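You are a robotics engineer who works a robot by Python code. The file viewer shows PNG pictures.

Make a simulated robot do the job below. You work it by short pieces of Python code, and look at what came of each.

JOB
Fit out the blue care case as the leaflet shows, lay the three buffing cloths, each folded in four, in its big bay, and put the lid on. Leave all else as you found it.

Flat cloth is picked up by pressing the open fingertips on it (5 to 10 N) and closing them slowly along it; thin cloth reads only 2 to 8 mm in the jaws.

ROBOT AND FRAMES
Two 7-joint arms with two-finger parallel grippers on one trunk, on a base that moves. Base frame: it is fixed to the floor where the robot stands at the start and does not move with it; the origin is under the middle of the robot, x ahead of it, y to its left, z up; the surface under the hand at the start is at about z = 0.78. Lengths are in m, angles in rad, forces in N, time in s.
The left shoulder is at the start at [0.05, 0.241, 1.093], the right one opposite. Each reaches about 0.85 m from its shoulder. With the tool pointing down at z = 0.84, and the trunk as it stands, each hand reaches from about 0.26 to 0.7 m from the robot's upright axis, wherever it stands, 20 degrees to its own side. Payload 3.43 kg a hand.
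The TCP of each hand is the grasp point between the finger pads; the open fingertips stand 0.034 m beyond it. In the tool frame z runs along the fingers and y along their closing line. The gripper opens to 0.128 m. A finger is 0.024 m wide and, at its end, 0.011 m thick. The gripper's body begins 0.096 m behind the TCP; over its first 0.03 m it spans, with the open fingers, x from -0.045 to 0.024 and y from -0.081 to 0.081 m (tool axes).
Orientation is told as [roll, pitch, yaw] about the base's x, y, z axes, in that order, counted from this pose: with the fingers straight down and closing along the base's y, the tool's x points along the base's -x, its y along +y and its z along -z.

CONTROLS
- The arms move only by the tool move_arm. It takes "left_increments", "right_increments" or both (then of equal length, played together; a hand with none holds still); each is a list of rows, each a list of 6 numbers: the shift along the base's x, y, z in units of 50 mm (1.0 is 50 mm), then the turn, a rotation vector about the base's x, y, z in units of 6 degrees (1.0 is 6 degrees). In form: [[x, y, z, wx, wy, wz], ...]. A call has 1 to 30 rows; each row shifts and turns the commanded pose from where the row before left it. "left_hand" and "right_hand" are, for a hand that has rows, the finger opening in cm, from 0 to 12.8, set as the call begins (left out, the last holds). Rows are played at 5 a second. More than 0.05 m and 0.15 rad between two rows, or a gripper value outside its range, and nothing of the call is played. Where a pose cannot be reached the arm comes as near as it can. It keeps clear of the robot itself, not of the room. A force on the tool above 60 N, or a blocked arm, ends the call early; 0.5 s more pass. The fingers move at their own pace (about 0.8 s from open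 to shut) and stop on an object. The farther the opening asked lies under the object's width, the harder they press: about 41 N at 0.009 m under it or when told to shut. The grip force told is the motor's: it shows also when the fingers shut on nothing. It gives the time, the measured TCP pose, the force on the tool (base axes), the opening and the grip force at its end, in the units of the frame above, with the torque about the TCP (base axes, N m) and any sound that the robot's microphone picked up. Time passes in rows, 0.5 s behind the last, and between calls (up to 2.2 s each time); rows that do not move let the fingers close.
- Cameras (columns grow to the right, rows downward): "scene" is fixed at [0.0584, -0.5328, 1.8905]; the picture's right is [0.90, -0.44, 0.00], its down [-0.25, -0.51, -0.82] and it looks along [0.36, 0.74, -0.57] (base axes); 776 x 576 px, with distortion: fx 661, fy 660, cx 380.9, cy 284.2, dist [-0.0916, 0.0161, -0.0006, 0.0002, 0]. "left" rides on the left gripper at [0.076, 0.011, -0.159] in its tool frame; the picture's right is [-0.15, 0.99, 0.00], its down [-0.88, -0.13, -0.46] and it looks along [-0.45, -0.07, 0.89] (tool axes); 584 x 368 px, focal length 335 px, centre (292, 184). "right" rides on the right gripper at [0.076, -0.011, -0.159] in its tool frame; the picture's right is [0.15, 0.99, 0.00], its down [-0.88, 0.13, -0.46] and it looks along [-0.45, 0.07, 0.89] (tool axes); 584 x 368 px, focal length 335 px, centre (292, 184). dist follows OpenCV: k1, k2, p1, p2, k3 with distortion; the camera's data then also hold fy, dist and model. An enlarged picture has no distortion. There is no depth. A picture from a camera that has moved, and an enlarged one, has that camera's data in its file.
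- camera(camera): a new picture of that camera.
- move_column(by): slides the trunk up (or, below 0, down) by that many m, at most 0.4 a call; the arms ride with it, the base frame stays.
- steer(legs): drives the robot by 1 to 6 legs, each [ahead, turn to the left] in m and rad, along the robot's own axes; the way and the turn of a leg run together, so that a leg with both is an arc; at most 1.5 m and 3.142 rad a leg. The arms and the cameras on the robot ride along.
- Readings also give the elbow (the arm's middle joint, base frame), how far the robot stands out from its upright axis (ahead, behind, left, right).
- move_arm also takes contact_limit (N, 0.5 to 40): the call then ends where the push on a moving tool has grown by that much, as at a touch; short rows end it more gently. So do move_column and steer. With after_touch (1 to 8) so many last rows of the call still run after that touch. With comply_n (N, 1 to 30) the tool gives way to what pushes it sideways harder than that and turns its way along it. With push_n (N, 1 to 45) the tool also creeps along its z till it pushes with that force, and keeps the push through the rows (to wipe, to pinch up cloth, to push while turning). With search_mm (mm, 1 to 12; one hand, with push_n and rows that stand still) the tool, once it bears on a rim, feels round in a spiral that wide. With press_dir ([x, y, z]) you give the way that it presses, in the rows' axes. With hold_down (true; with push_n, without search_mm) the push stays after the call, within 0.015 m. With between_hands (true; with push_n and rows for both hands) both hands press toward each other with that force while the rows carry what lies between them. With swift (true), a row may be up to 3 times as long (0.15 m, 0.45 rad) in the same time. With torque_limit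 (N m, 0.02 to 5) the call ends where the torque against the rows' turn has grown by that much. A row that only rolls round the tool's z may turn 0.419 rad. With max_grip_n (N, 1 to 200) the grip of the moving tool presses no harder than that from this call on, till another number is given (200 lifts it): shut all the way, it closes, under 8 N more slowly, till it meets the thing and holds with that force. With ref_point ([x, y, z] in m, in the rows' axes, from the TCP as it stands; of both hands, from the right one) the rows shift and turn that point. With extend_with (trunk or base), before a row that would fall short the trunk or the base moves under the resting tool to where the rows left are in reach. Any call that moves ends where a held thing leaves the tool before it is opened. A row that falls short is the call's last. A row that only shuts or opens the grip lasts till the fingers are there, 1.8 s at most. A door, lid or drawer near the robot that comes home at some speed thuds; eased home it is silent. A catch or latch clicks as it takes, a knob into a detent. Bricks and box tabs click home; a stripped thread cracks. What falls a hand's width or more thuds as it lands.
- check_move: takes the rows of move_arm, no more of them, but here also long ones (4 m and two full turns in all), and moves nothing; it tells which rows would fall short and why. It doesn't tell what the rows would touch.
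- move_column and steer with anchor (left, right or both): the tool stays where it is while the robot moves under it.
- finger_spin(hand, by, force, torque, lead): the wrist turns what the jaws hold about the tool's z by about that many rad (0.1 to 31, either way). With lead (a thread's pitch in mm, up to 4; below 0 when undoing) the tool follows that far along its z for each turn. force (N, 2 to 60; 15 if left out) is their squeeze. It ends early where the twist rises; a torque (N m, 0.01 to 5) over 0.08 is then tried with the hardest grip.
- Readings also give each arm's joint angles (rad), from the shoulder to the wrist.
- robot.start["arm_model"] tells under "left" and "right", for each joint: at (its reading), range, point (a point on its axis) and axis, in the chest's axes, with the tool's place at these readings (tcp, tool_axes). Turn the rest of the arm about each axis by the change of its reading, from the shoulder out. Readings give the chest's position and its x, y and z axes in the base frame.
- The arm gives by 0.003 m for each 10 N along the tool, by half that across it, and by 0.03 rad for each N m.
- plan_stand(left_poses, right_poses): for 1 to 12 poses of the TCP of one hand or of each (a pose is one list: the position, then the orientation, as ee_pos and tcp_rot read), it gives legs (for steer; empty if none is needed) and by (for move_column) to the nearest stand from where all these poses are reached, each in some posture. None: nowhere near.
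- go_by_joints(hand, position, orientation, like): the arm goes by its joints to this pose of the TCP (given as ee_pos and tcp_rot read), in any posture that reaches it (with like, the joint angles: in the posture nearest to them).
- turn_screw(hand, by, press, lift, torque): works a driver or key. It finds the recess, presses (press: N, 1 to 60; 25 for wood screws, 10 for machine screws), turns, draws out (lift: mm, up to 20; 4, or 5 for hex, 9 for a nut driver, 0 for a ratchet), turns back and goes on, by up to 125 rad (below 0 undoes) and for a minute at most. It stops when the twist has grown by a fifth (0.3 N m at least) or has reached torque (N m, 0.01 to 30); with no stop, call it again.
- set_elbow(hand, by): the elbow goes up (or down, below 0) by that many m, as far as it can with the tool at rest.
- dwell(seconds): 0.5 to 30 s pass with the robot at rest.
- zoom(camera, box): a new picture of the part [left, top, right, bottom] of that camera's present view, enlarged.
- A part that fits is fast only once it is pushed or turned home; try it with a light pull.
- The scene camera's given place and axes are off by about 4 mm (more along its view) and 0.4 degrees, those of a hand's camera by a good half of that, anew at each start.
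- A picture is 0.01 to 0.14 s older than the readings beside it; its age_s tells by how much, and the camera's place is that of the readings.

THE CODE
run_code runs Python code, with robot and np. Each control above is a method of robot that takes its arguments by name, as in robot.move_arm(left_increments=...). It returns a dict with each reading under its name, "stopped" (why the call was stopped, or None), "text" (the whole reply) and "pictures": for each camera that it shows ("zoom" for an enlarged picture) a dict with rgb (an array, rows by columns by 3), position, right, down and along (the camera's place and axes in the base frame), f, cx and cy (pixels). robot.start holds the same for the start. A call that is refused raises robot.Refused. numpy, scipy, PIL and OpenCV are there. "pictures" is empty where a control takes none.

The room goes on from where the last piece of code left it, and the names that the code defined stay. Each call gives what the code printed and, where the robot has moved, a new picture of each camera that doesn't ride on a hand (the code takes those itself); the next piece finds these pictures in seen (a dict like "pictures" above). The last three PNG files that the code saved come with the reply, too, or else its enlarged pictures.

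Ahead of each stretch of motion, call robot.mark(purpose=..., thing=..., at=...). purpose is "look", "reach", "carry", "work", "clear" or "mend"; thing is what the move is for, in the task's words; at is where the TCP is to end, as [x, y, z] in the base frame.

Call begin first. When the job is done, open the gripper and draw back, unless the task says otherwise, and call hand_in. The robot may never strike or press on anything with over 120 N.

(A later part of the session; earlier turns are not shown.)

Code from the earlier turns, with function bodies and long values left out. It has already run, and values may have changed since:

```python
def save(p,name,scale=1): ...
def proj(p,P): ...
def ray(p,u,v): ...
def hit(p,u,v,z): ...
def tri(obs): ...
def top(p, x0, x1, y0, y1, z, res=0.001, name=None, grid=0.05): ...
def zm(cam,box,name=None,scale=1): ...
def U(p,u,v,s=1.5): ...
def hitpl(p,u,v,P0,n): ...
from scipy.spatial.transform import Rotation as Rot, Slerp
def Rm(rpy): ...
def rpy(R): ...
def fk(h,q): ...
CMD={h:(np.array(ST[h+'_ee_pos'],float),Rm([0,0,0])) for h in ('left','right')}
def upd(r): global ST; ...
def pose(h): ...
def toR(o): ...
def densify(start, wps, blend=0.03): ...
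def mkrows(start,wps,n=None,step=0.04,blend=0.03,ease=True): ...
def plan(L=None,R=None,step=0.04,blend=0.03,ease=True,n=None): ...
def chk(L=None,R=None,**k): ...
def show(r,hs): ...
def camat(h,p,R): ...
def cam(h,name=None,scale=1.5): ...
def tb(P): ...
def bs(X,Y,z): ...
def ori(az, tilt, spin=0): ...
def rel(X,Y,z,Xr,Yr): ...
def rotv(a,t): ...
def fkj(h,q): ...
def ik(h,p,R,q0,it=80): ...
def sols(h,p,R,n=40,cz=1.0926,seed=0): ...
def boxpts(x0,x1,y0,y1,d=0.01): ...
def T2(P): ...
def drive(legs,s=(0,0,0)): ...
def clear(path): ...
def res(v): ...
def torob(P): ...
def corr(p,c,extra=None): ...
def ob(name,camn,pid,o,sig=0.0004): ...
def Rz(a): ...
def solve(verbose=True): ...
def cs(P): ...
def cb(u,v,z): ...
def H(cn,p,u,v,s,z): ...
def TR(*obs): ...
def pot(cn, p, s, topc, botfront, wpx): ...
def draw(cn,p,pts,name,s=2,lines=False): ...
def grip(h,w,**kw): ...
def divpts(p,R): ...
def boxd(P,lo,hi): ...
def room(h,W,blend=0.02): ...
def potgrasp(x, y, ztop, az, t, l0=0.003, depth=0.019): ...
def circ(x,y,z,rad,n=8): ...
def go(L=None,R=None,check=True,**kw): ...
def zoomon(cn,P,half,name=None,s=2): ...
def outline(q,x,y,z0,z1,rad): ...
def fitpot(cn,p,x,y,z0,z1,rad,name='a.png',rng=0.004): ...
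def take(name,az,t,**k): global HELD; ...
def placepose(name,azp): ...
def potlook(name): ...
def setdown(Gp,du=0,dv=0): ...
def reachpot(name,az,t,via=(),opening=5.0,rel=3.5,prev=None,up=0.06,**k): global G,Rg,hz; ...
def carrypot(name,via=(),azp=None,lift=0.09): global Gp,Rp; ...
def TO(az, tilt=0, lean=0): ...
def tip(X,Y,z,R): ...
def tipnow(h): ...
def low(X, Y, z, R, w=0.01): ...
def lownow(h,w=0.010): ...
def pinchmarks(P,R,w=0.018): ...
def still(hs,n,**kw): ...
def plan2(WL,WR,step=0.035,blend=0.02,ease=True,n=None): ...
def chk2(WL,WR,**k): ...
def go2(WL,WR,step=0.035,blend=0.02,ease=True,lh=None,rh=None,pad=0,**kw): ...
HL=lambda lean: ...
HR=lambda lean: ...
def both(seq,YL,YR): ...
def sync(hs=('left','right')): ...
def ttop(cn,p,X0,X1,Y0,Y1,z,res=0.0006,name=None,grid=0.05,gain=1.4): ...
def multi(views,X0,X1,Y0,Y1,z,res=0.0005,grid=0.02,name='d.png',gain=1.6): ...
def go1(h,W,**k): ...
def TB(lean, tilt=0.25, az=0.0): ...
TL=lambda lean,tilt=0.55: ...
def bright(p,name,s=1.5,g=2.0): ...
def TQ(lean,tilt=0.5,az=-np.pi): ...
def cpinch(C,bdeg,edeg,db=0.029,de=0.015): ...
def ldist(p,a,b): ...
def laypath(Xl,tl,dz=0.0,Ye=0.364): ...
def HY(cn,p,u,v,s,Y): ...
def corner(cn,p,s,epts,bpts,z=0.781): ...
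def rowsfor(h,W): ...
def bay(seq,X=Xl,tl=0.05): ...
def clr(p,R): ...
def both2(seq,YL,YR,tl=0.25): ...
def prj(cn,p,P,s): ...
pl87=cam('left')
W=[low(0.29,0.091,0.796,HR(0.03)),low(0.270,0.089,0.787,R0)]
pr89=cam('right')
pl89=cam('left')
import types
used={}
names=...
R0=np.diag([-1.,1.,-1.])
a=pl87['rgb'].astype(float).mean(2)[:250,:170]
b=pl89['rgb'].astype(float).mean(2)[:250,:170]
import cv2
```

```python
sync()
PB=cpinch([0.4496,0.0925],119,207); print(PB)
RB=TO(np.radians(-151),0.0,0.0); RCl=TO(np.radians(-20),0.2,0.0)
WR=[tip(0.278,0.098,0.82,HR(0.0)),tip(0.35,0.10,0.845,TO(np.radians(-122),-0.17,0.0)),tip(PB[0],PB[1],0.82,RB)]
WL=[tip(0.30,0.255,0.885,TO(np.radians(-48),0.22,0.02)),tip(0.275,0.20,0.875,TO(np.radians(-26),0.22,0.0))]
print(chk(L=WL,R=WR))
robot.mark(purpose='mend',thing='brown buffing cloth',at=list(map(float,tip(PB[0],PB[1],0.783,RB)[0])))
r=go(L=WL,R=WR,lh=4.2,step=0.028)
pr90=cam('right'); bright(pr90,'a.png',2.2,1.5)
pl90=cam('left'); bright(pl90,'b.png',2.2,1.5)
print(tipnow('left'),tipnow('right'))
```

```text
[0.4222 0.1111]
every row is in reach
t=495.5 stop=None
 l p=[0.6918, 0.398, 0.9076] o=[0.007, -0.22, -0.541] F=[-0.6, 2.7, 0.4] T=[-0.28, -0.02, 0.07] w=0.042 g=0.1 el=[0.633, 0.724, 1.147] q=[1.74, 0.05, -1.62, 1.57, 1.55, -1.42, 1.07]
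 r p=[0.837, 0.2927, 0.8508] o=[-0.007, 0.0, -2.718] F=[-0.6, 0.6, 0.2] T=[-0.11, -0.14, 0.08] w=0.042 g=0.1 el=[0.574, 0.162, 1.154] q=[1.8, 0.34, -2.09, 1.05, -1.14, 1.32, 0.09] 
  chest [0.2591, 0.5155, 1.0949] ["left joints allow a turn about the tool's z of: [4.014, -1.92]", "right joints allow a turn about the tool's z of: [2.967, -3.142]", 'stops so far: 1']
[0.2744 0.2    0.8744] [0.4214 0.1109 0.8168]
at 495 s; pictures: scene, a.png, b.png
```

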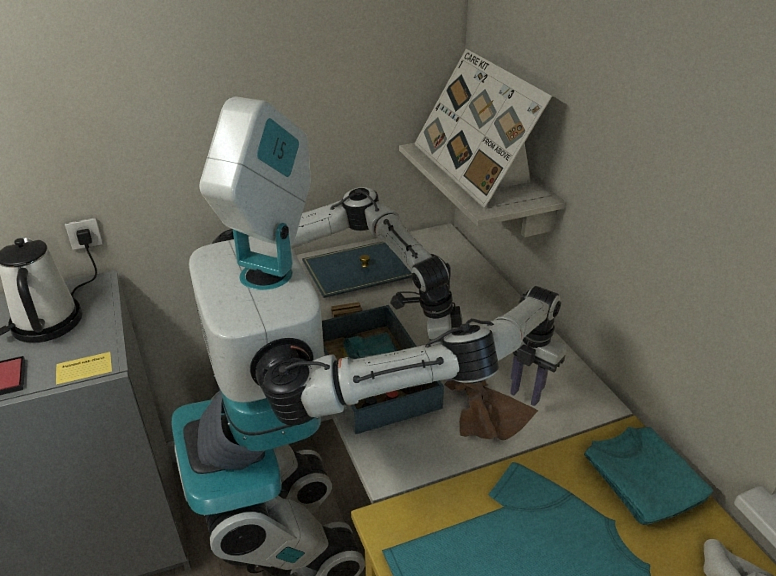

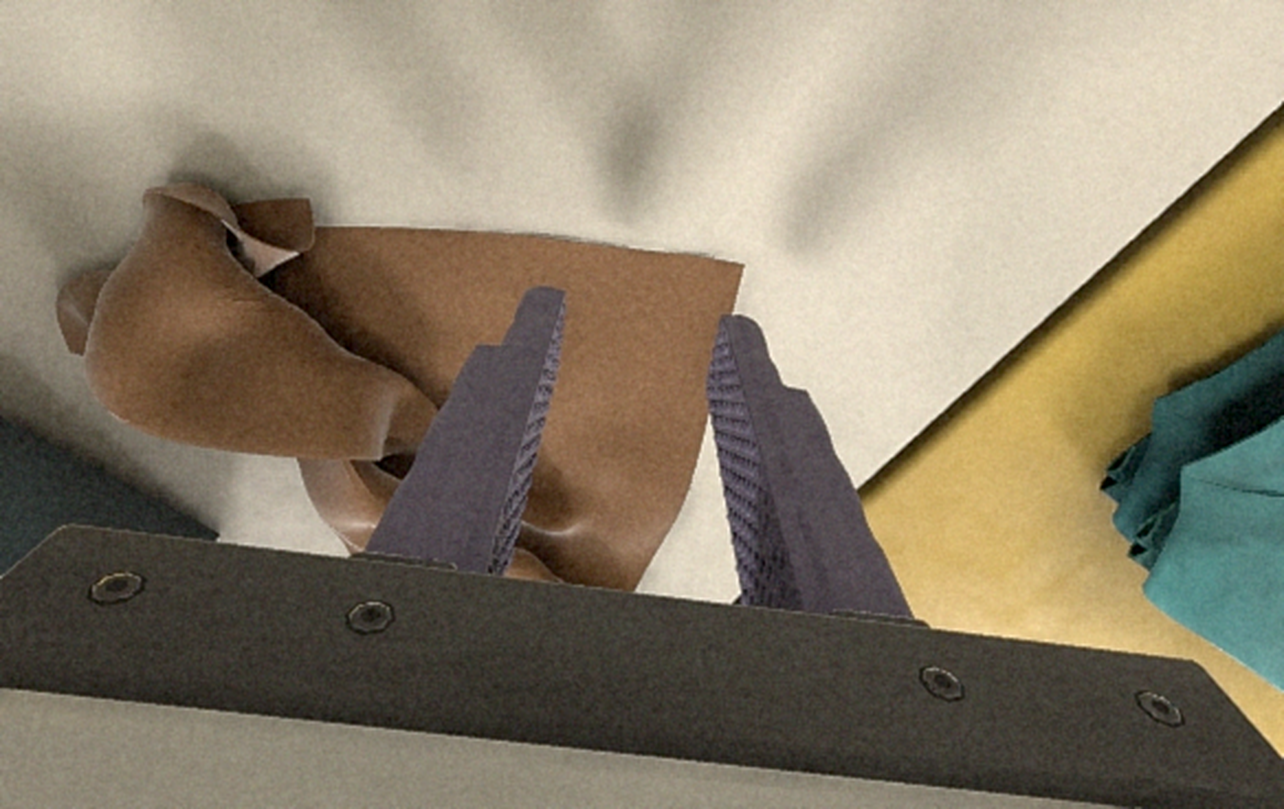

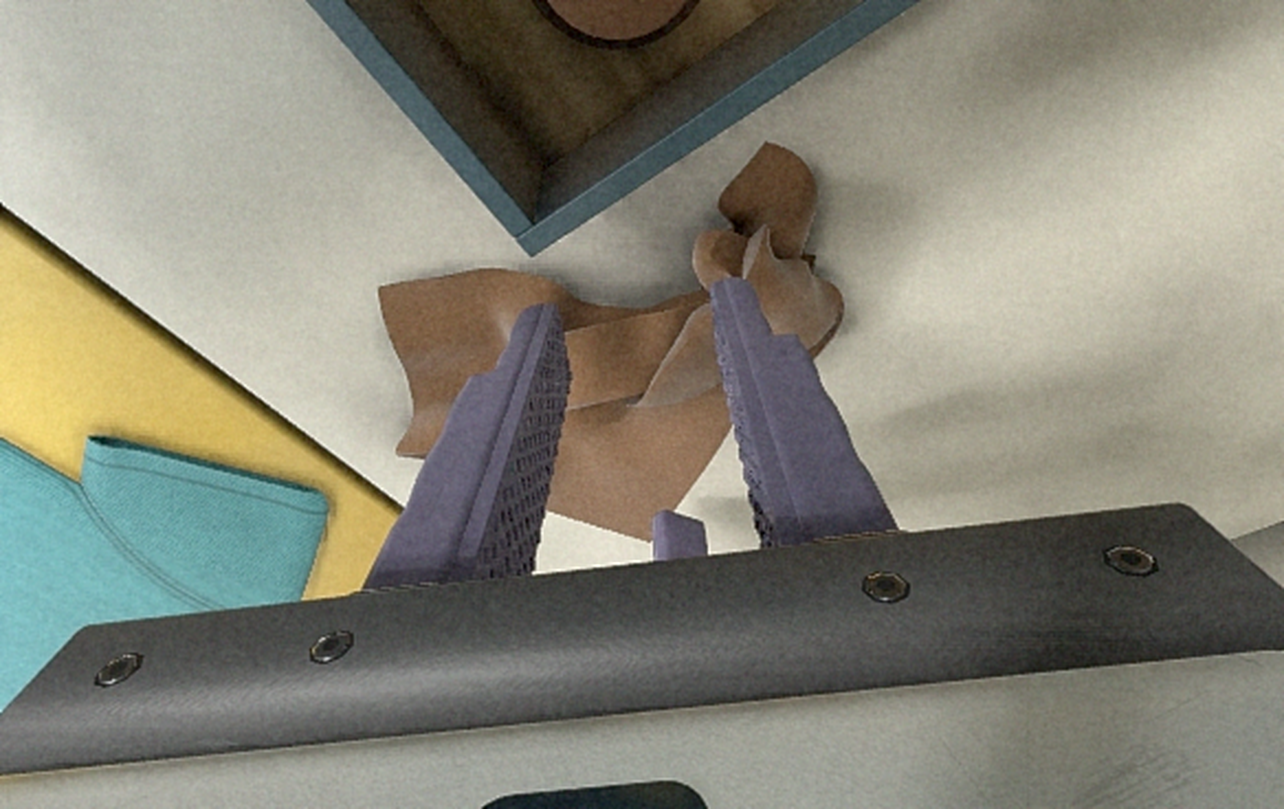

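```python
cB=corner('right',pr90,2.2,[(744,265),(700,440)],[(744,265),(560,238)]); cC=corner('left',pl90,2.2,[(379,287),(408,375)],[(379,287),(478,268)])
print(cB,cC)
PB=cpinch(cB[0],cB[1],cB[2]); PC=cpinch(cC[0],cC[1],cC[2],0.029,0.006); print(PB,PC)
RB=TO(np.radians(cB[1]-270),0.0,0.0); RCl=TO(np.radians(cC[1]-90),0.2,0.0)
WL=[low(PC[0]+0.002,PC[1]+0.015,0.835,RCl),low(PC[0],PC[1],0.80,RCl),low(PC[0],PC[1],0.7845,RCl)]
WR=[tip(PB[0],PB[1],0.787,RB)]
print(chk(L=WL,R=WR))
```

```text
(array([0.4521, 0.0926]), 119.63982798885625, -152.36446838587025) (array([0.2483, 0.0923]), 66.85662458838708, -30.633376173213644)
[0.4245 0.1108] [0.2648 0.1159]
every row is in reach
at 495 s; pictures: scene
```

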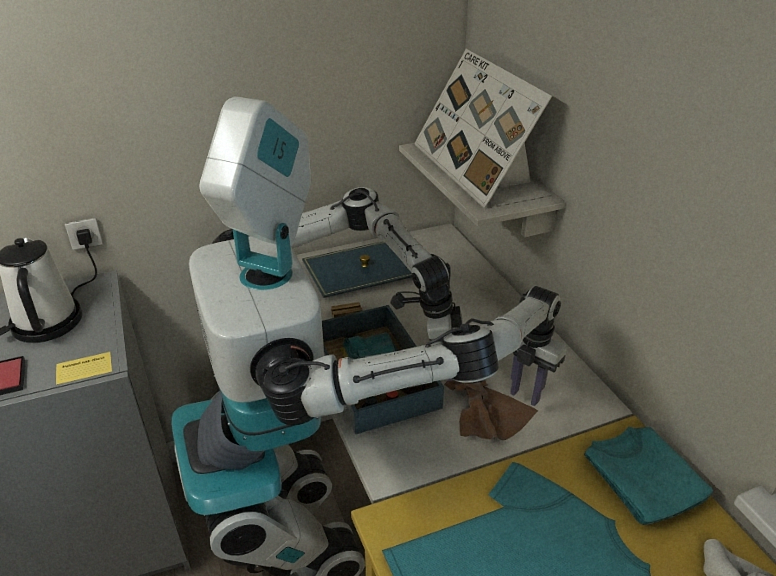

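```python
robot.mark(purpose='reach',thing='brown buffing cloth',at=list(map(float,WL[-1][0])))
r=go(L=WL,R=WR,step=0.018,blend=0.012)
print(lownow('left'),lownow('right'))
try:
    still(['left','right'],4,push_n=7,press_dir=[0,0,-1]); BOTH=True
except robot.Refused as ex_:
    print('refused',ex_); BOTH=False
pr91=cam('right'); bright(pr91,'a.png',1.6,1.5)
pl91=cam('left'); bright(pl91,'b.png',1.6,1.5)
```

```text
t=497.6 stop=None
 l p=[0.6837, 0.3097, 0.8192] o=[0.009, -0.202, -0.494] F=[-0.3, 1.6, -1.4] T=[-0.27, -0.1, 0.1] w=0.042 g=0.1 el=[0.612, 0.626, 1.096] q=[1.58, -0.27, -1.74, 1.19, 1.46, -1.32, 1.09]
 r p=[0.8394, 0.2916, 0.8175] o=[-0.007, 0.002, -2.707] F=[0.0, 1.8, -0.2] T=[-0.35, 0.06, 0.0] w=0.042 g=0.0 el=[0.579, 0.165, 1.1361] q=[1.74, 0.32, -2.09, 1.02, -1.17, 1.27, 0.07] 
  chest [0.2591, 0.5156, 1.0956] ["left joints allow a turn about the tool's z of: [4.014, -1.92]", "right joints allow a turn about the tool's z of: [2.967, -2.967]", 'stops so far: 1']
[0.2647 0.1158 0.7839] [0.4238 0.11   0.7835]
t=498.6 stop=None
 l p=[0.6836, 0.3098, 0.8167] o=[0.003, -0.206, -0.494] F=[0.6, 3.7, 7.1] T=[-0.4, 0.12, 0.03] w=0.042 g=0.1 el=[0.613, 0.627, 1.094] q=[1.57, -0.27, -1.74, 1.2, 1.45, -1.31, 1.09]
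 r p=[0.8393, 0.292, 0.8154] o=[-0.002, 0.004, -2.709] F=[-1.6, 1.3, 8.9] T=[-0.5, 0.03, 0.03] w=0.042 g=0.1 el=[0.579, 0.166, 1.134] q=[1.73, 0.32, -2.1, 1.02, -1.17, 1.26, 0.08] 
  chest [0.2579, 0.5162, 1.0958] ["left joints allow a turn about the tool's z of: [4.014, -1.92]", "right joints allow a turn about the tool's z of: [2.967, -2.967]", 'stops so far: 1']
{'left': array([0.2646, 0.1157, 0.7814]), 'right': array([0.4237, 0.1102, 0.7814])}
at 499 s; pictures: scene, a.png, b.png
```

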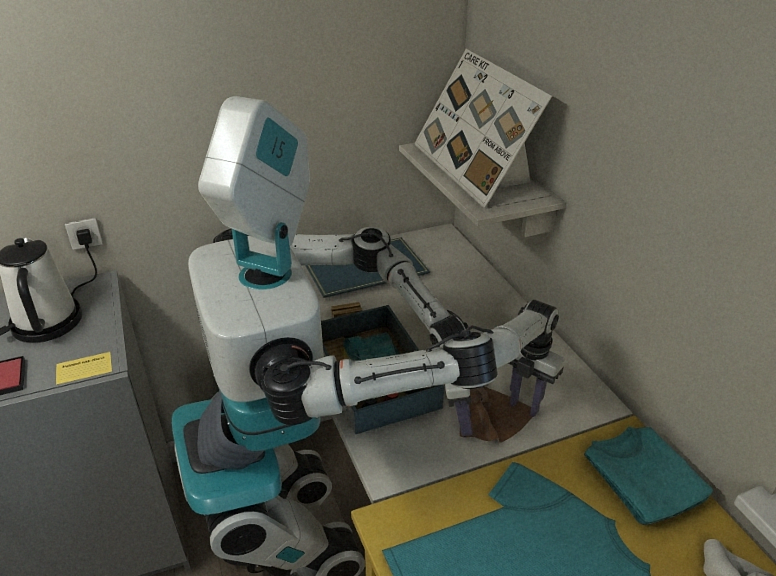

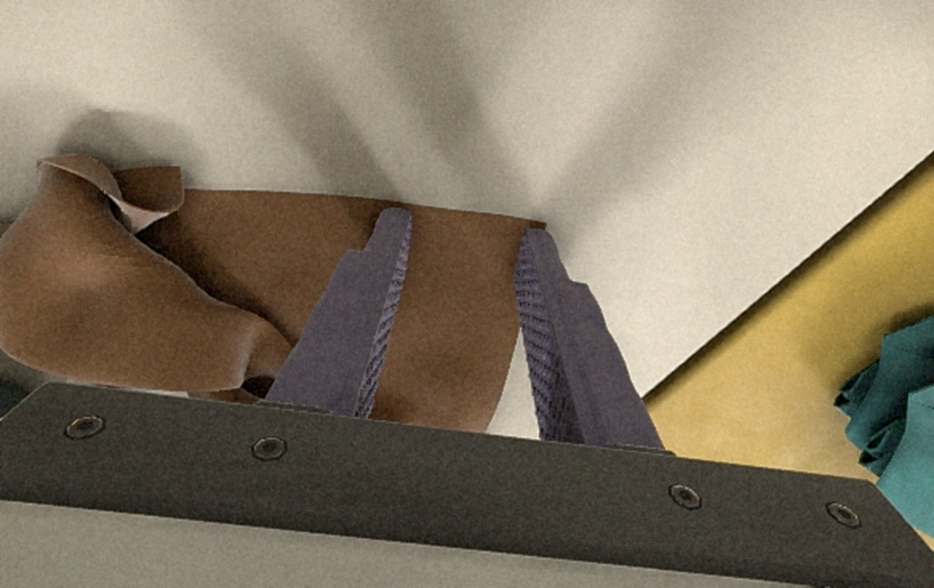

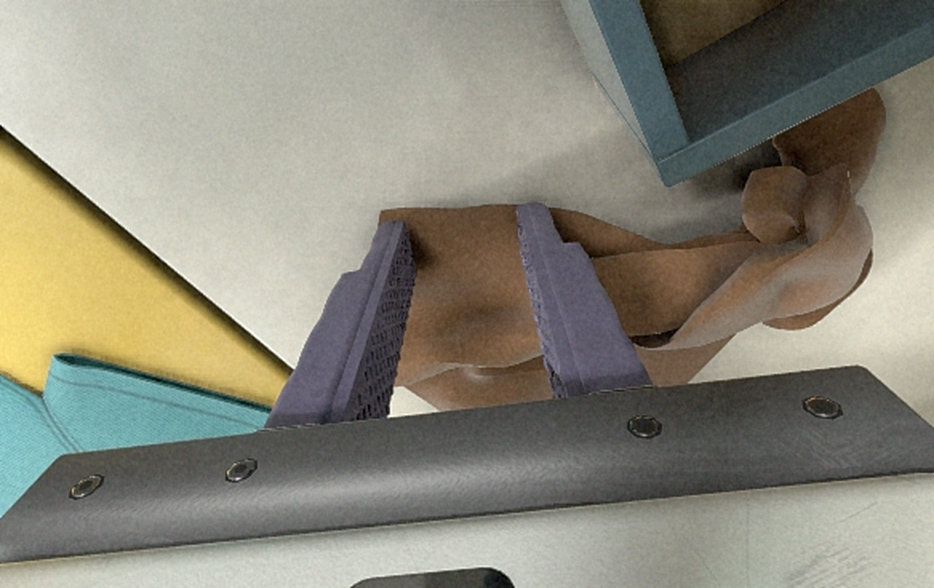

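```python
robot.mark(purpose='work',thing='brown buffing cloth',at=list(map(float,pose('left')[0])))
still(['left','right'],7,push_n=7,press_dir=[0,0,-1],left_hand=0,right_hand=0,max_grip_n=7.5)
pr92=cam('right'); bright(pr92,'a.png',1.6,1.5)
pl92=cam('left'); bright(pl92,'b.png',1.6,1.5)
zs92=zm('scene',(440,365,560,455)); bright(zs92,'c.png',1.6,1.9)
```

```text
t=503.1 stop=None
 l p=[0.6832, 0.3094, 0.8168] o=[-0.002, -0.206, -0.492] F=[-0.7, 1.6, 6.5] T=[-0.35, -0.08, 0.11] w=0.0022 g=9.1 el=[0.613, 0.6279, 1.092] q=[1.57, -0.27, -1.74, 1.2, 1.45, -1.32, 1.09]
 r p=[0.8404, 0.2923, 0.8154] o=[-0.009, 0.005, -2.709] F=[-0.3, 1.1, 7.6] T=[-0.2, 0.08, 0.02] w=0.0022 g=9.9 el=[0.579, 0.166, 1.133] q=[1.73, 0.32, -2.09, 1.01, -1.17, 1.26, 0.07] 
  chest [0.258, 0.5161, 1.0957] ["left joints allow a turn about the tool's z of: [4.014, -1.92]", "right joints allow a turn about the tool's z of: [2.967, -2.967]", 'stops so far: 1']
{'left': array([0.2642, 0.1151, 0.7815]), 'right': array([0.4246, 0.1108, 0.7814])}
at 503 s; pictures: scene, a.png, b.png, c.png
```

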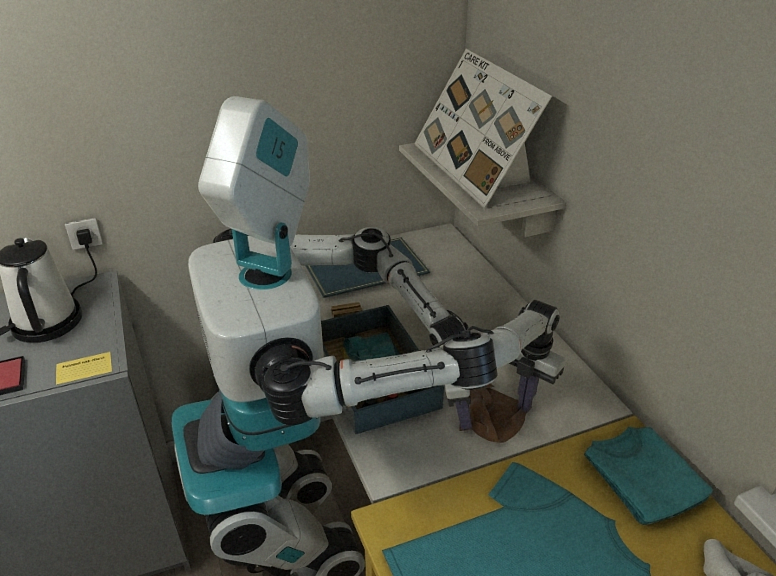

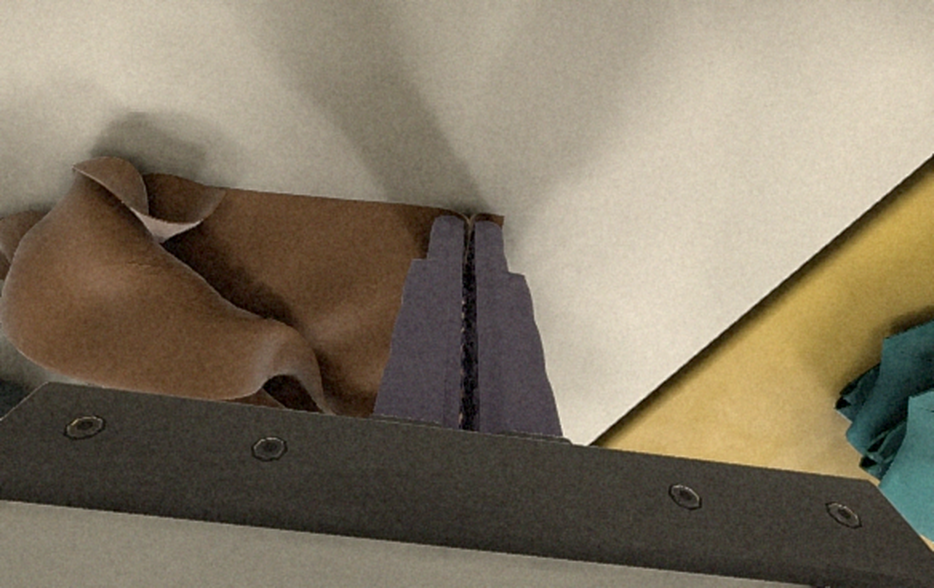

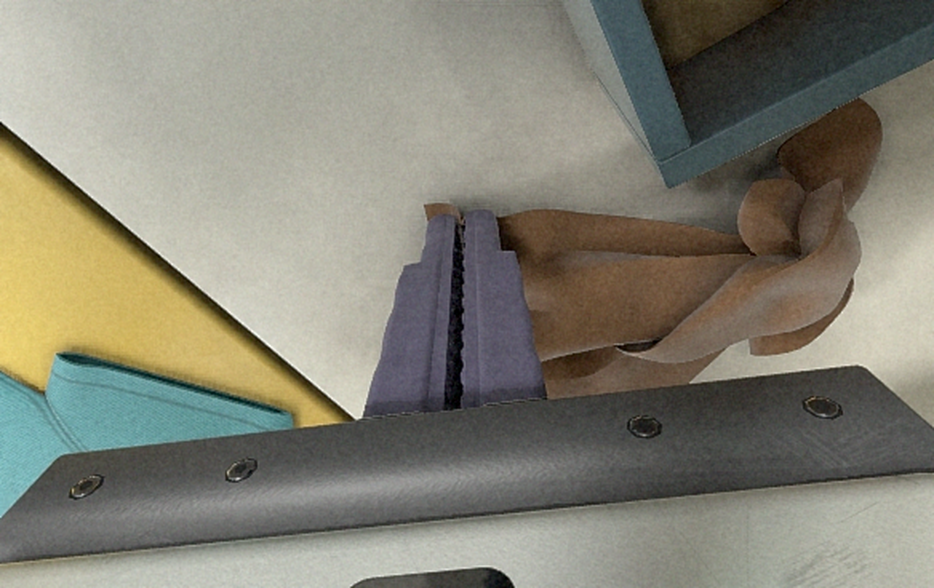

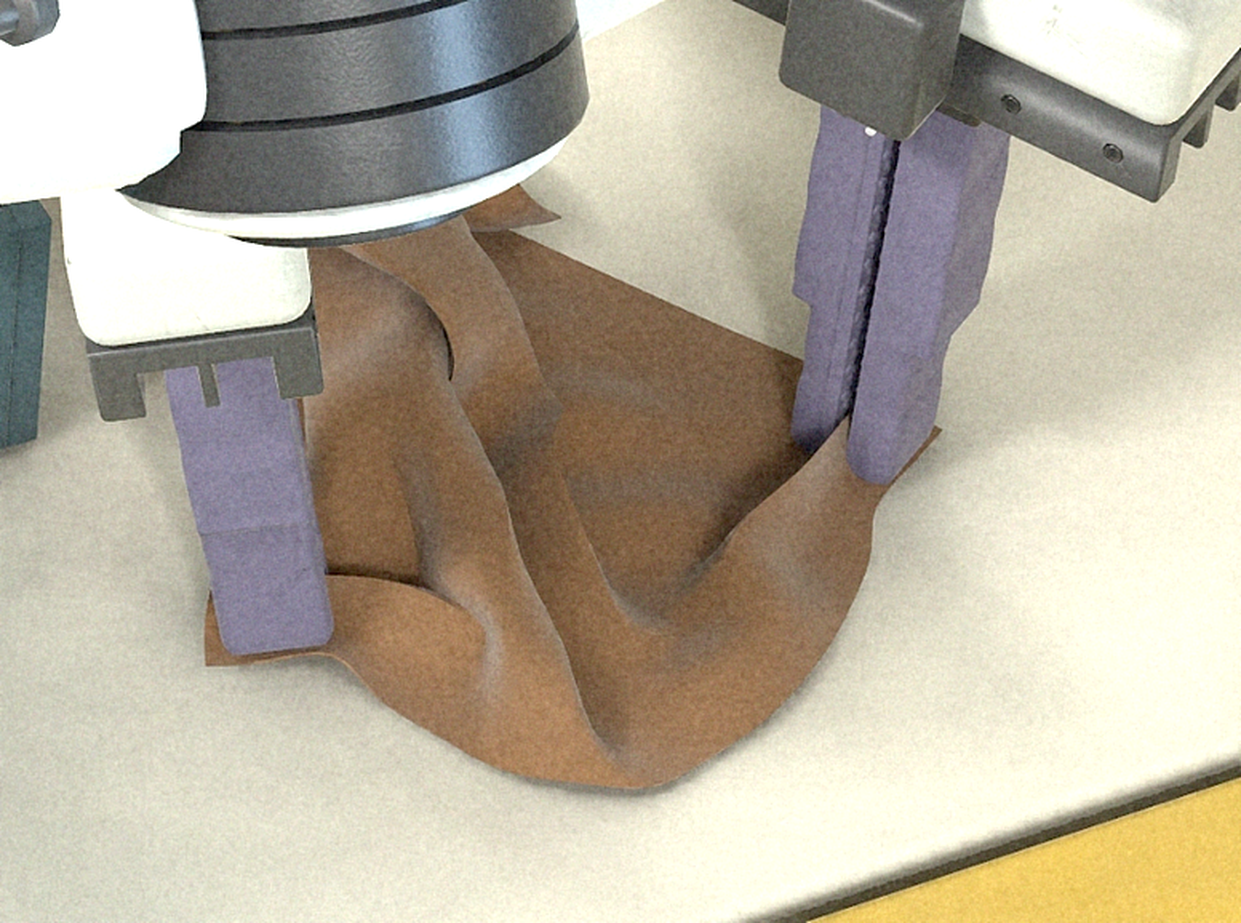

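```python
sync()
def both3(seq,YL,YR,tl=0.2,tr=0.0): return [tip(X,YL,z,TO(-np.pi/2,tl,le)) for X,z,le in seq],[tip(X,YR,z,TO(-1.5*np.pi,tr,le)) for X,z,le in seq]
rad=np.radians
YL,YR=0.312,0.104
WL=[tip(0.295,0.135,0.87,TO(rad(-32),0.2,0.05)),tip(0.32,0.22,0.96,TO(rad(-58),0.2,0.18)),tip(0.335,0.292,1.015,TO(rad(-82),0.2,0.3)),tip(0.335,YL,1.025,TO(-np.pi/2,0.2,0.35))]
WR=[tip(0.465,0.10,0.87,TO(rad(-178),0.0,0.12)),tip(0.462,0.085,0.96,TO(rad(-222),0.0,0.3)),tip(0.375,0.095,1.015,TO(rad(-258),0.0,0.34)),tip(0.335,YR,1.025,TO(-1.5*np.pi,0.0,0.35))]
if chk2(WL,WR,step=0.028):
    robot.mark(purpose='work',thing='brown buffing cloth',at=list(map(float,WR[-1][0])))
    r=go2(WL,WR,step=0.028,lh=0,rh=0,max_grip_n=30)
    pl93=cam('left'); bright(pl93,'a.png',1.8,1.4)
    pr93=cam('right'); bright(pr93,'b.png',1.8,1.4)
    zs93=zm('scene',(410,260,560,420)); bright(zs93,'c.png',1.5,1.7)
```

```text
every row is in reach {'lshelf': 0.046} tip dist 0.152..0.208 end 0.208
every row is in reach {'lshelf': 0.046} tip dist 0.152..0.208 end 0.208
t=508.4 stop=None
 l p=[0.7579, 0.5091, 1.0517] o=[0.365, -0.185, -1.728] F=[-2.1, 2.7, -1.5] T=[-0.42, -0.44, 0.07] w=0.002 g=23.5 el=[0.609, 0.844, 1.19] q=[1.9, 0.44, -1.42, 1.68, 1.62, -1.52, -0.33]
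 r p=[0.7381, 0.2937, 1.0518] o=[-0.359, 0.002, 1.491] F=[3.2, 1.3, -2.0] T=[-0.26, 0.34, 0.01] w=0.0022 g=24.0 el=[0.442, 0.09, 1.297] q=[2.49, 0.62, -2.18, 1.81, -1.18, 1.24, 2.55] 
  chest [0.2591, 0.5156, 1.0955] ["left joints allow a turn about the tool's z of: [2.618, -3.316]", "right joints allow a turn about the tool's z of: [0.524, -5.585]", 'stops so far: 1']
{'left': array([0.3356, 0.3128, 1.0205]), 'right': array([0.3348, 0.1032, 1.02  ])}
at 510 s; pictures: scene, a.png, b.png, c.png
```

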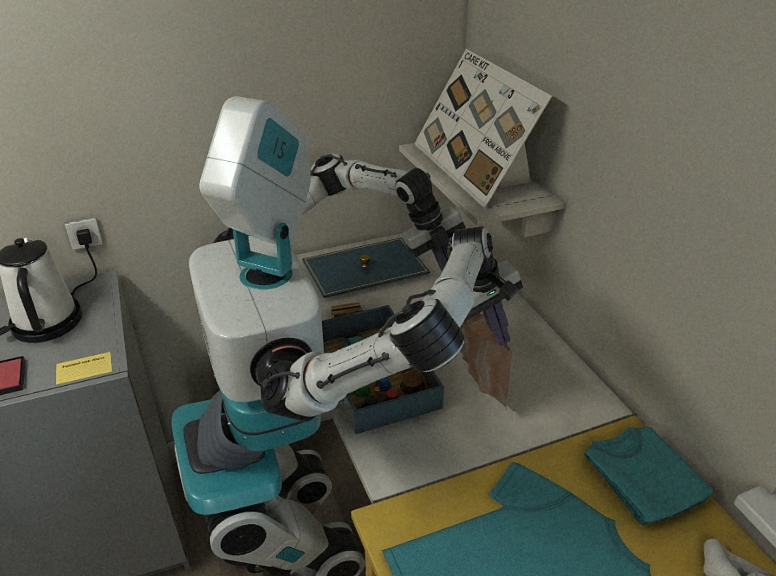

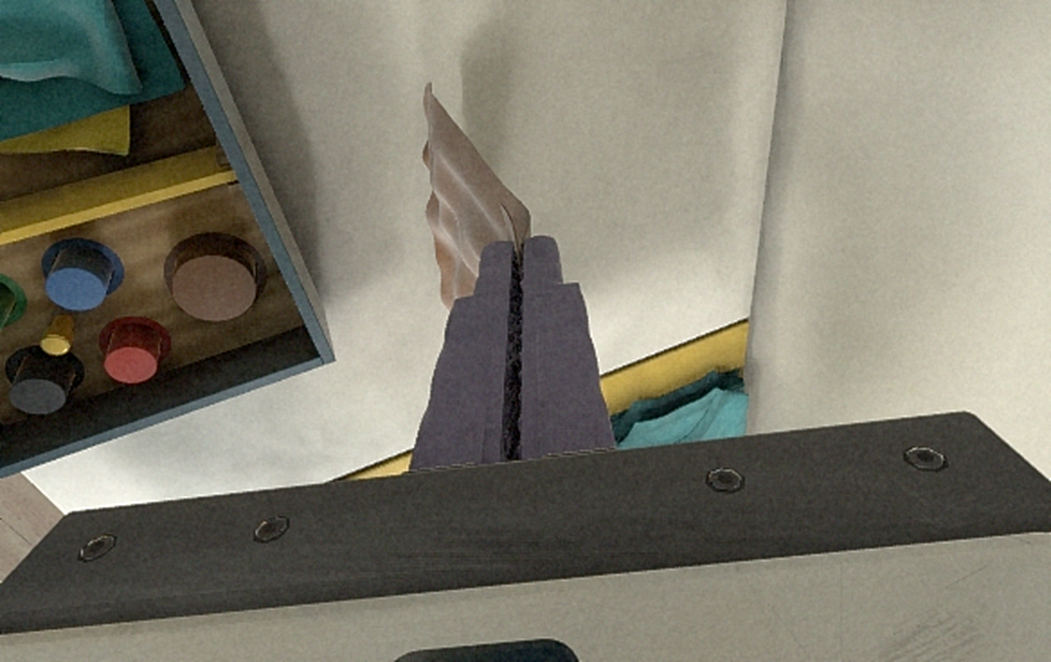

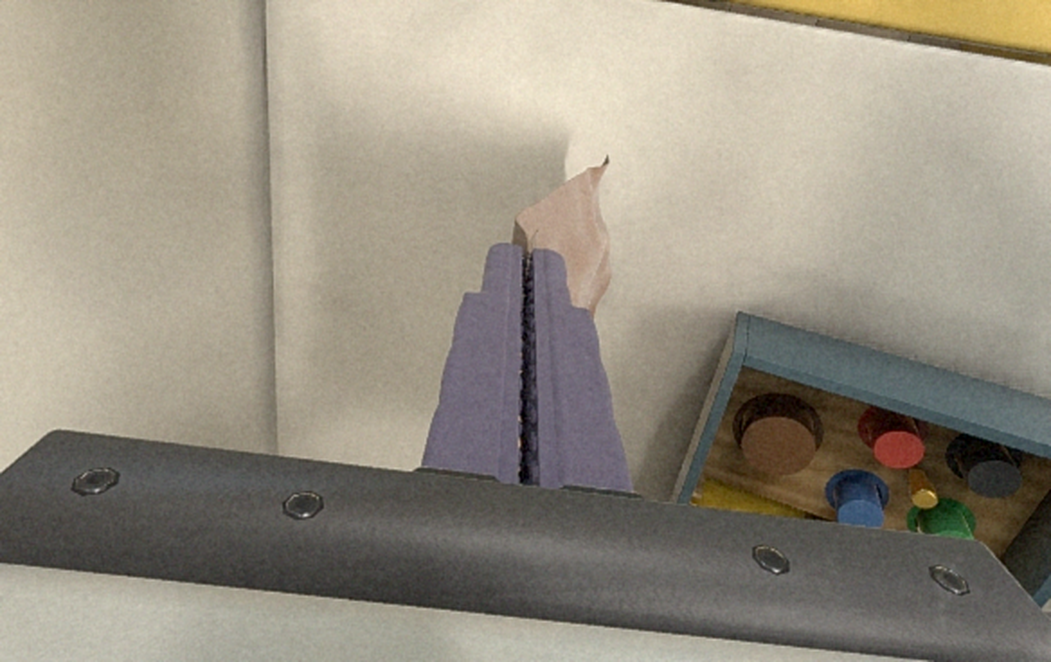

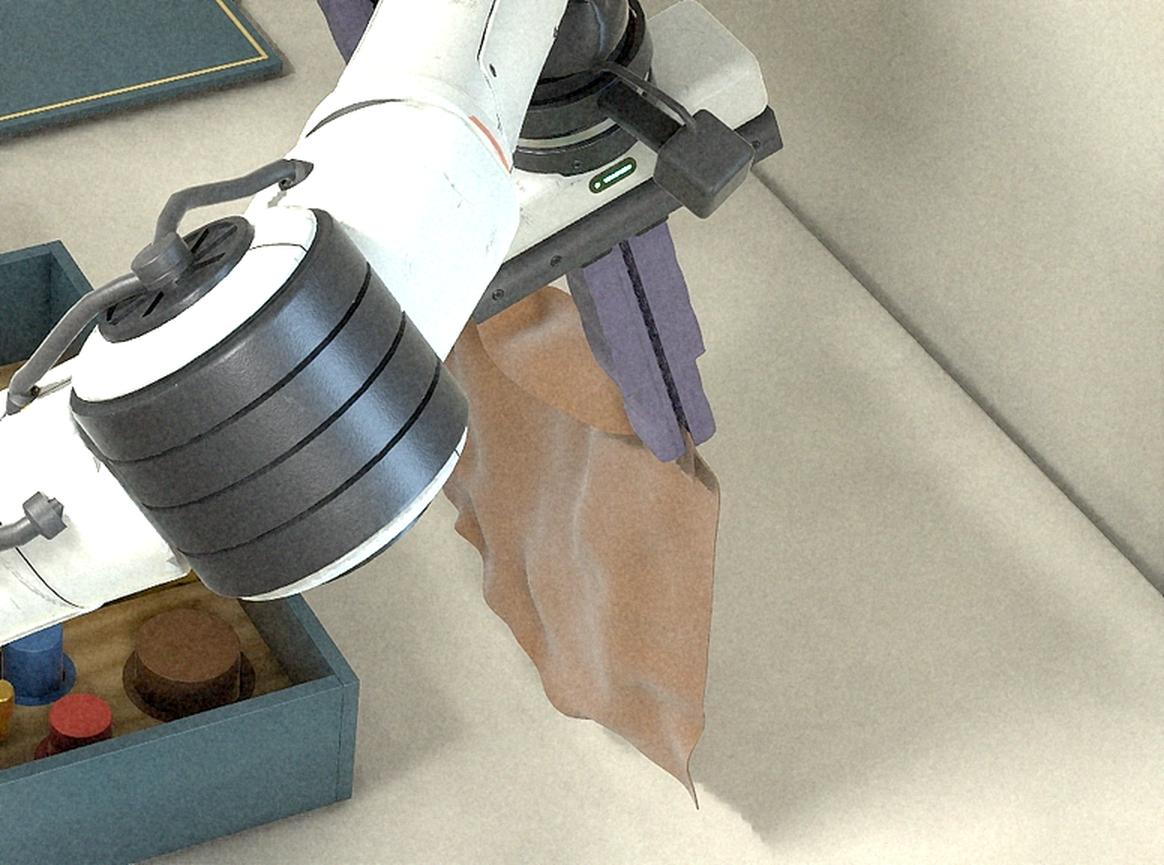

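```python
sync()
YL,YR=0.315,0.101
WL,WR=both3([(0.348,0.99,.42),(0.39,0.963,.5),(0.45,0.92,.6),(0.51,0.865,.66)],YL,YR)
if chk2(WL,WR,step=0.018):
    robot.mark(purpose='work',thing='brown buffing cloth',at=list(map(float,WR[-1][0])))
    r=go2(WL,WR,step=0.018)
    pl94=cam('left'); bright(pl94,'a.png',1.8,1.4)
    pr94=cam('right'); bright(pr94,'b.png',1.8,1.4)
    zs94=zm('scene',(440,300,590,440)); bright(zs94,'c.png',1.5,1.7)
```

```text
every row is in reach {'lshelf': 0.014} tip dist 0.210..0.214 end 0.214
every row is in reach {'lshelf': 0.014} tip dist 0.210..0.214 end 0.214
t=513.5 stop=None
 l p=[0.923, 0.4967, 0.8916] o=[0.677, -0.157, -1.784] F=[-2.7, 4.4, -1.2] T=[-0.61, -0.54, -0.22] w=0.002 g=23.9 el=[0.633, 0.814, 1.097] q=[1.58, 0.35, -1.66, 1.37, 1.09, -0.99, -0.45]
 r p=[0.9044, 0.2773, 0.8916] o=[-0.674, 0.0, 1.489] F=[-0.4, 3.3, -1.6] T=[-0.48, -0.19, -0.21] w=0.0022 g=23.5 el=[0.54, 0.102, 1.165] q=[1.87, 0.56, -2.07, 1.52, -1.95, 0.89, 2.76] 
  chest [0.2591, 0.5156, 1.0948] ["left joints allow a turn about the tool's z of: [2.618, -4.189]", "right joints allow a turn about the tool's z of: [0.349, -5.76]", 'stops so far: 1']
{'left': array([0.51  , 0.3146, 0.8654]), 'right': array([0.5112, 0.1014, 0.865 ])}
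at 514 s; pictures: scene, a.png, b.png, c.png
```

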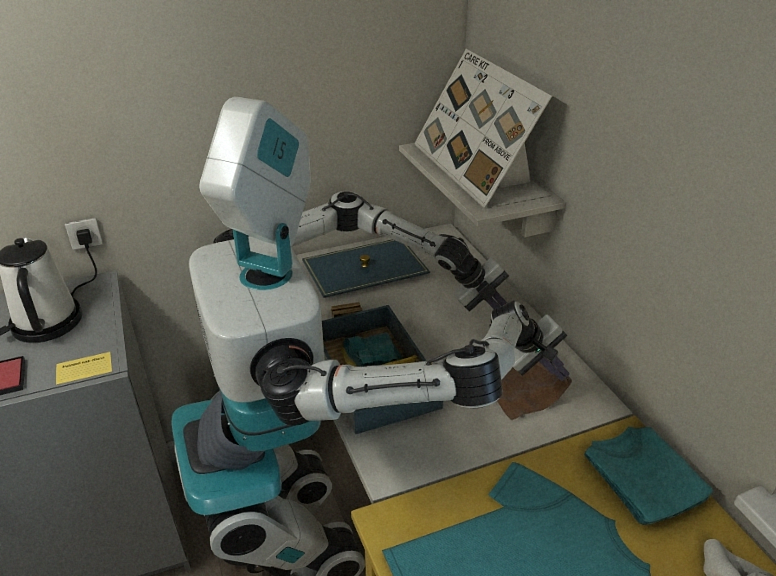

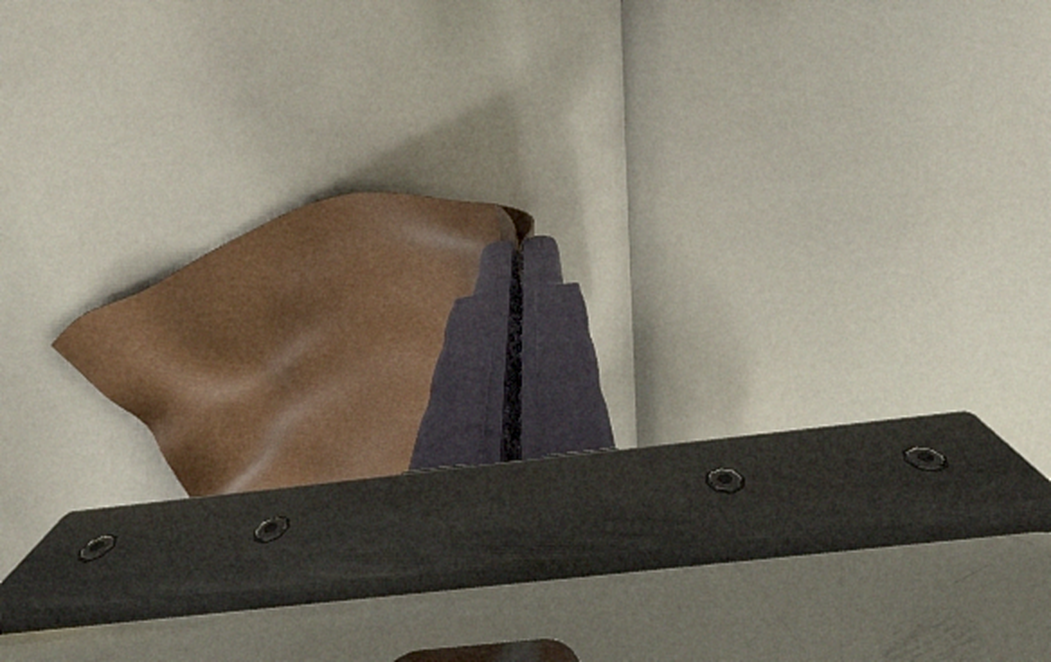

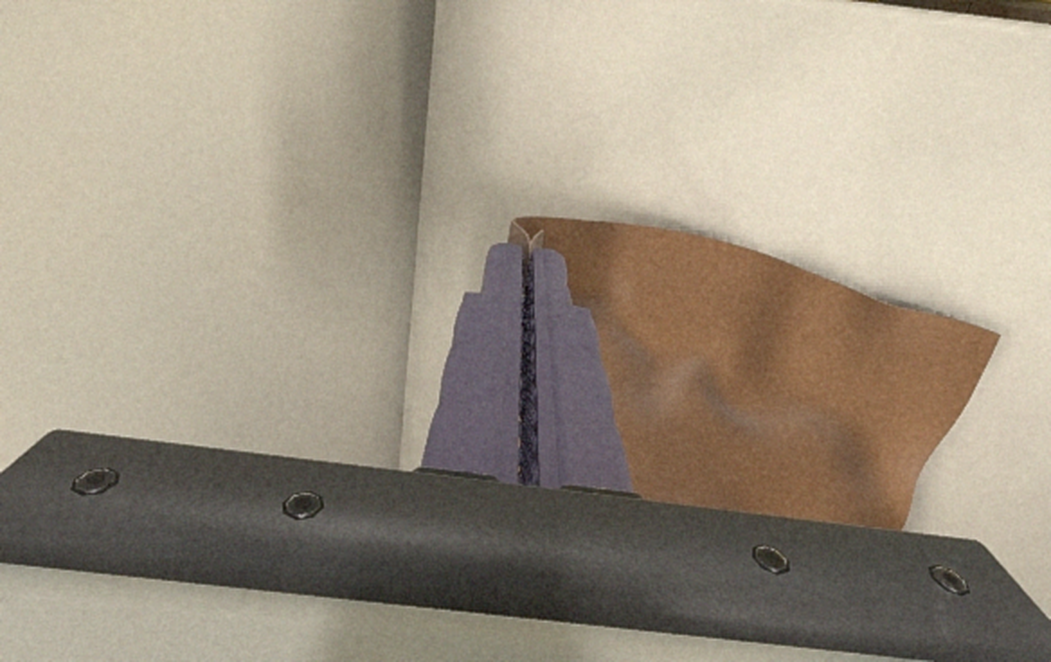

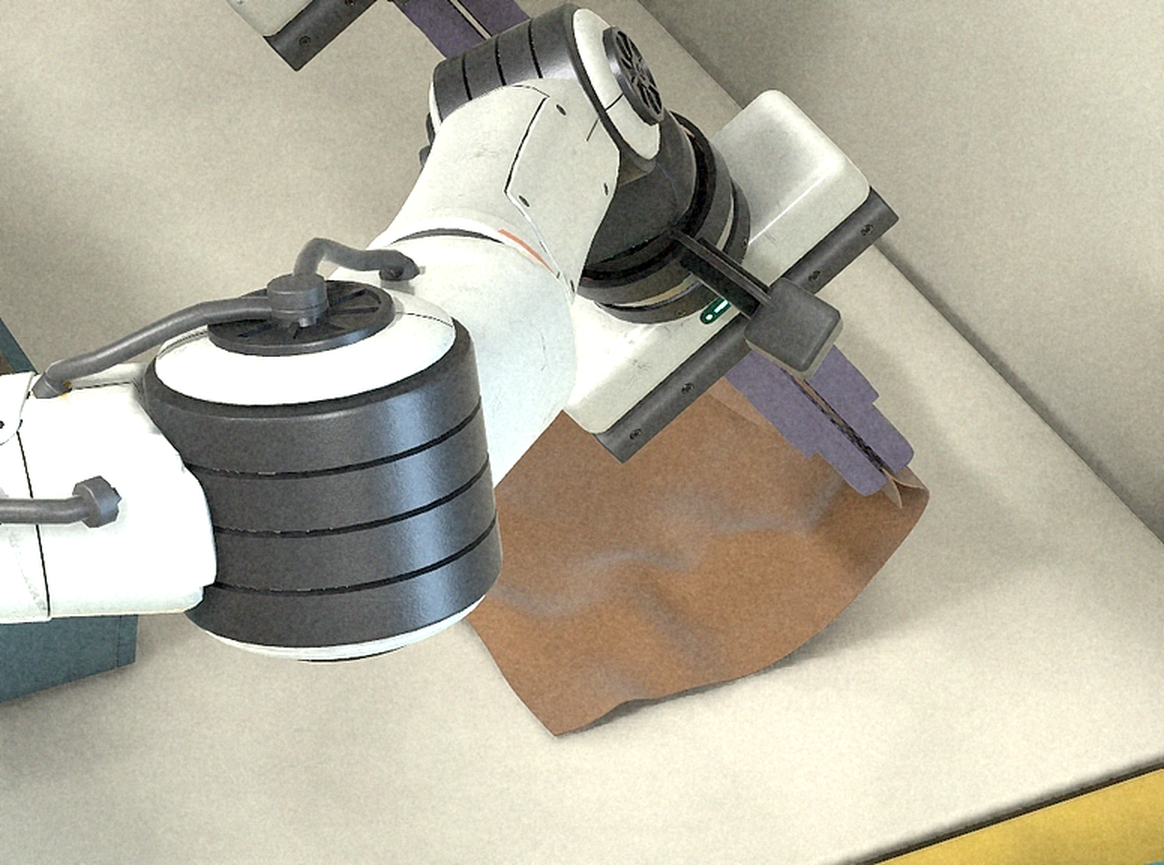

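```python
print('L',[np.round(tb(H('left',pl94,u,v,1.8,0.782)),3).tolist() for u,v in [(52,345),(150,428),(188,495),(150,285),(250,232),(330,196)]])
print('R',[np.round(tb(H('right',pr94,u,v,1.8,0.782)),3).tolist() for u,v in [(1000,336),(925,465),(903,527),(880,297),(780,258),(700,235)]])
print('S',[np.round(tb(H('scene',zs94,u,v,1.5,0.782)),3).tolist() for u,v in [(556,736),(470,625),(660,698),(770,668)]])
```

```text
L [[0.375, 0.322, 0.782], [0.383, 0.275, 0.782], [0.379, 0.237, 0.782], [0.41, 0.328, 0.782], [0.448, 0.331, 0.782], [0.481, 0.331, 0.782]]
R [[0.379, 0.089, 0.782], [0.379, 0.143, 0.782], [0.375, 0.171, 0.782], [0.415, 0.09, 0.782], [0.452, 0.088, 0.782], [0.485, 0.09, 0.782]]
S [[0.376, 0.088, 0.782], [0.375, 0.15, 0.782], [0.423, 0.09, 0.782], [0.47, 0.088, 0.782]]
at 514 s; pictures: none, as the robot has not moved
```

```python
sync()
WL=[];WR=[]
for X,z,le,yl,yr in [(0.491,0.864,.55,0.312,0.099),(0.452,0.838,.38,0.306,0.094),(0.430,0.808,.18,0.302,0.091),(0.425,0.796,.05,0.301,0.090)]:
    a,b=both3([(X,z,le)],yl,yr); WL+=a; WR+=b
if chk2(WL,WR,step=0.016):
    robot.mark(purpose='work',thing='brown buffing cloth',at=list(map(float,WR[-1][0])))
    r=go2(WL,WR,step=0.016)
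    pl95=cam('left'); bright(pl95,'a.png',2.2,1.6)
    pr95=cam('right'); bright(pr95,'b.png',2.2,1.6)
    zs95=zm('scene',(450,320,590,440)); bright(zs95,'c.png',1.5,1.7)
```

```text
every row is in reach {'lshelf': 0.016} tip dist 0.211..0.214 end 0.211
every row is in reach {'lshelf': 0.016} tip dist 0.211..0.214 end 0.211
t=516.8 stop=None
 l p=[0.8556, 0.4879, 0.8297] o=[0.058, -0.197, -1.67] F=[-1.3, 0.9, 0.7] T=[-0.18, -0.13, 0.07] w=0.002 g=23.5 el=[0.638, 0.751, 1.074] q=[1.49, 0.14, -1.55, 0.93, 1.6, -1.35, -0.81]
 r p=[0.8374, 0.2721, 0.8295] o=[-0.054, -0.002, 1.491] F=[0.8, 0.8, 0.3] T=[-0.16, 0.1, -0.01] w=0.0022 g=24.0 el=[0.566, 0.134, 1.132] q=[1.71, 0.44, -1.97, 1.13, -1.34, 1.28, 2.22] 
  chest [0.259, 0.5156, 1.0985] ["left joints allow a turn about the tool's z of: [2.094, -3.84]", "right joints allow a turn about the tool's z of: [0.873, -5.236]", 'stops so far: 1']
{'left': array([0.4249, 0.3002, 0.7964]), 'right': array([0.4255, 0.0903, 0.7955])}
at 517 s; pictures: scene, a.png, b.png, c.png
```

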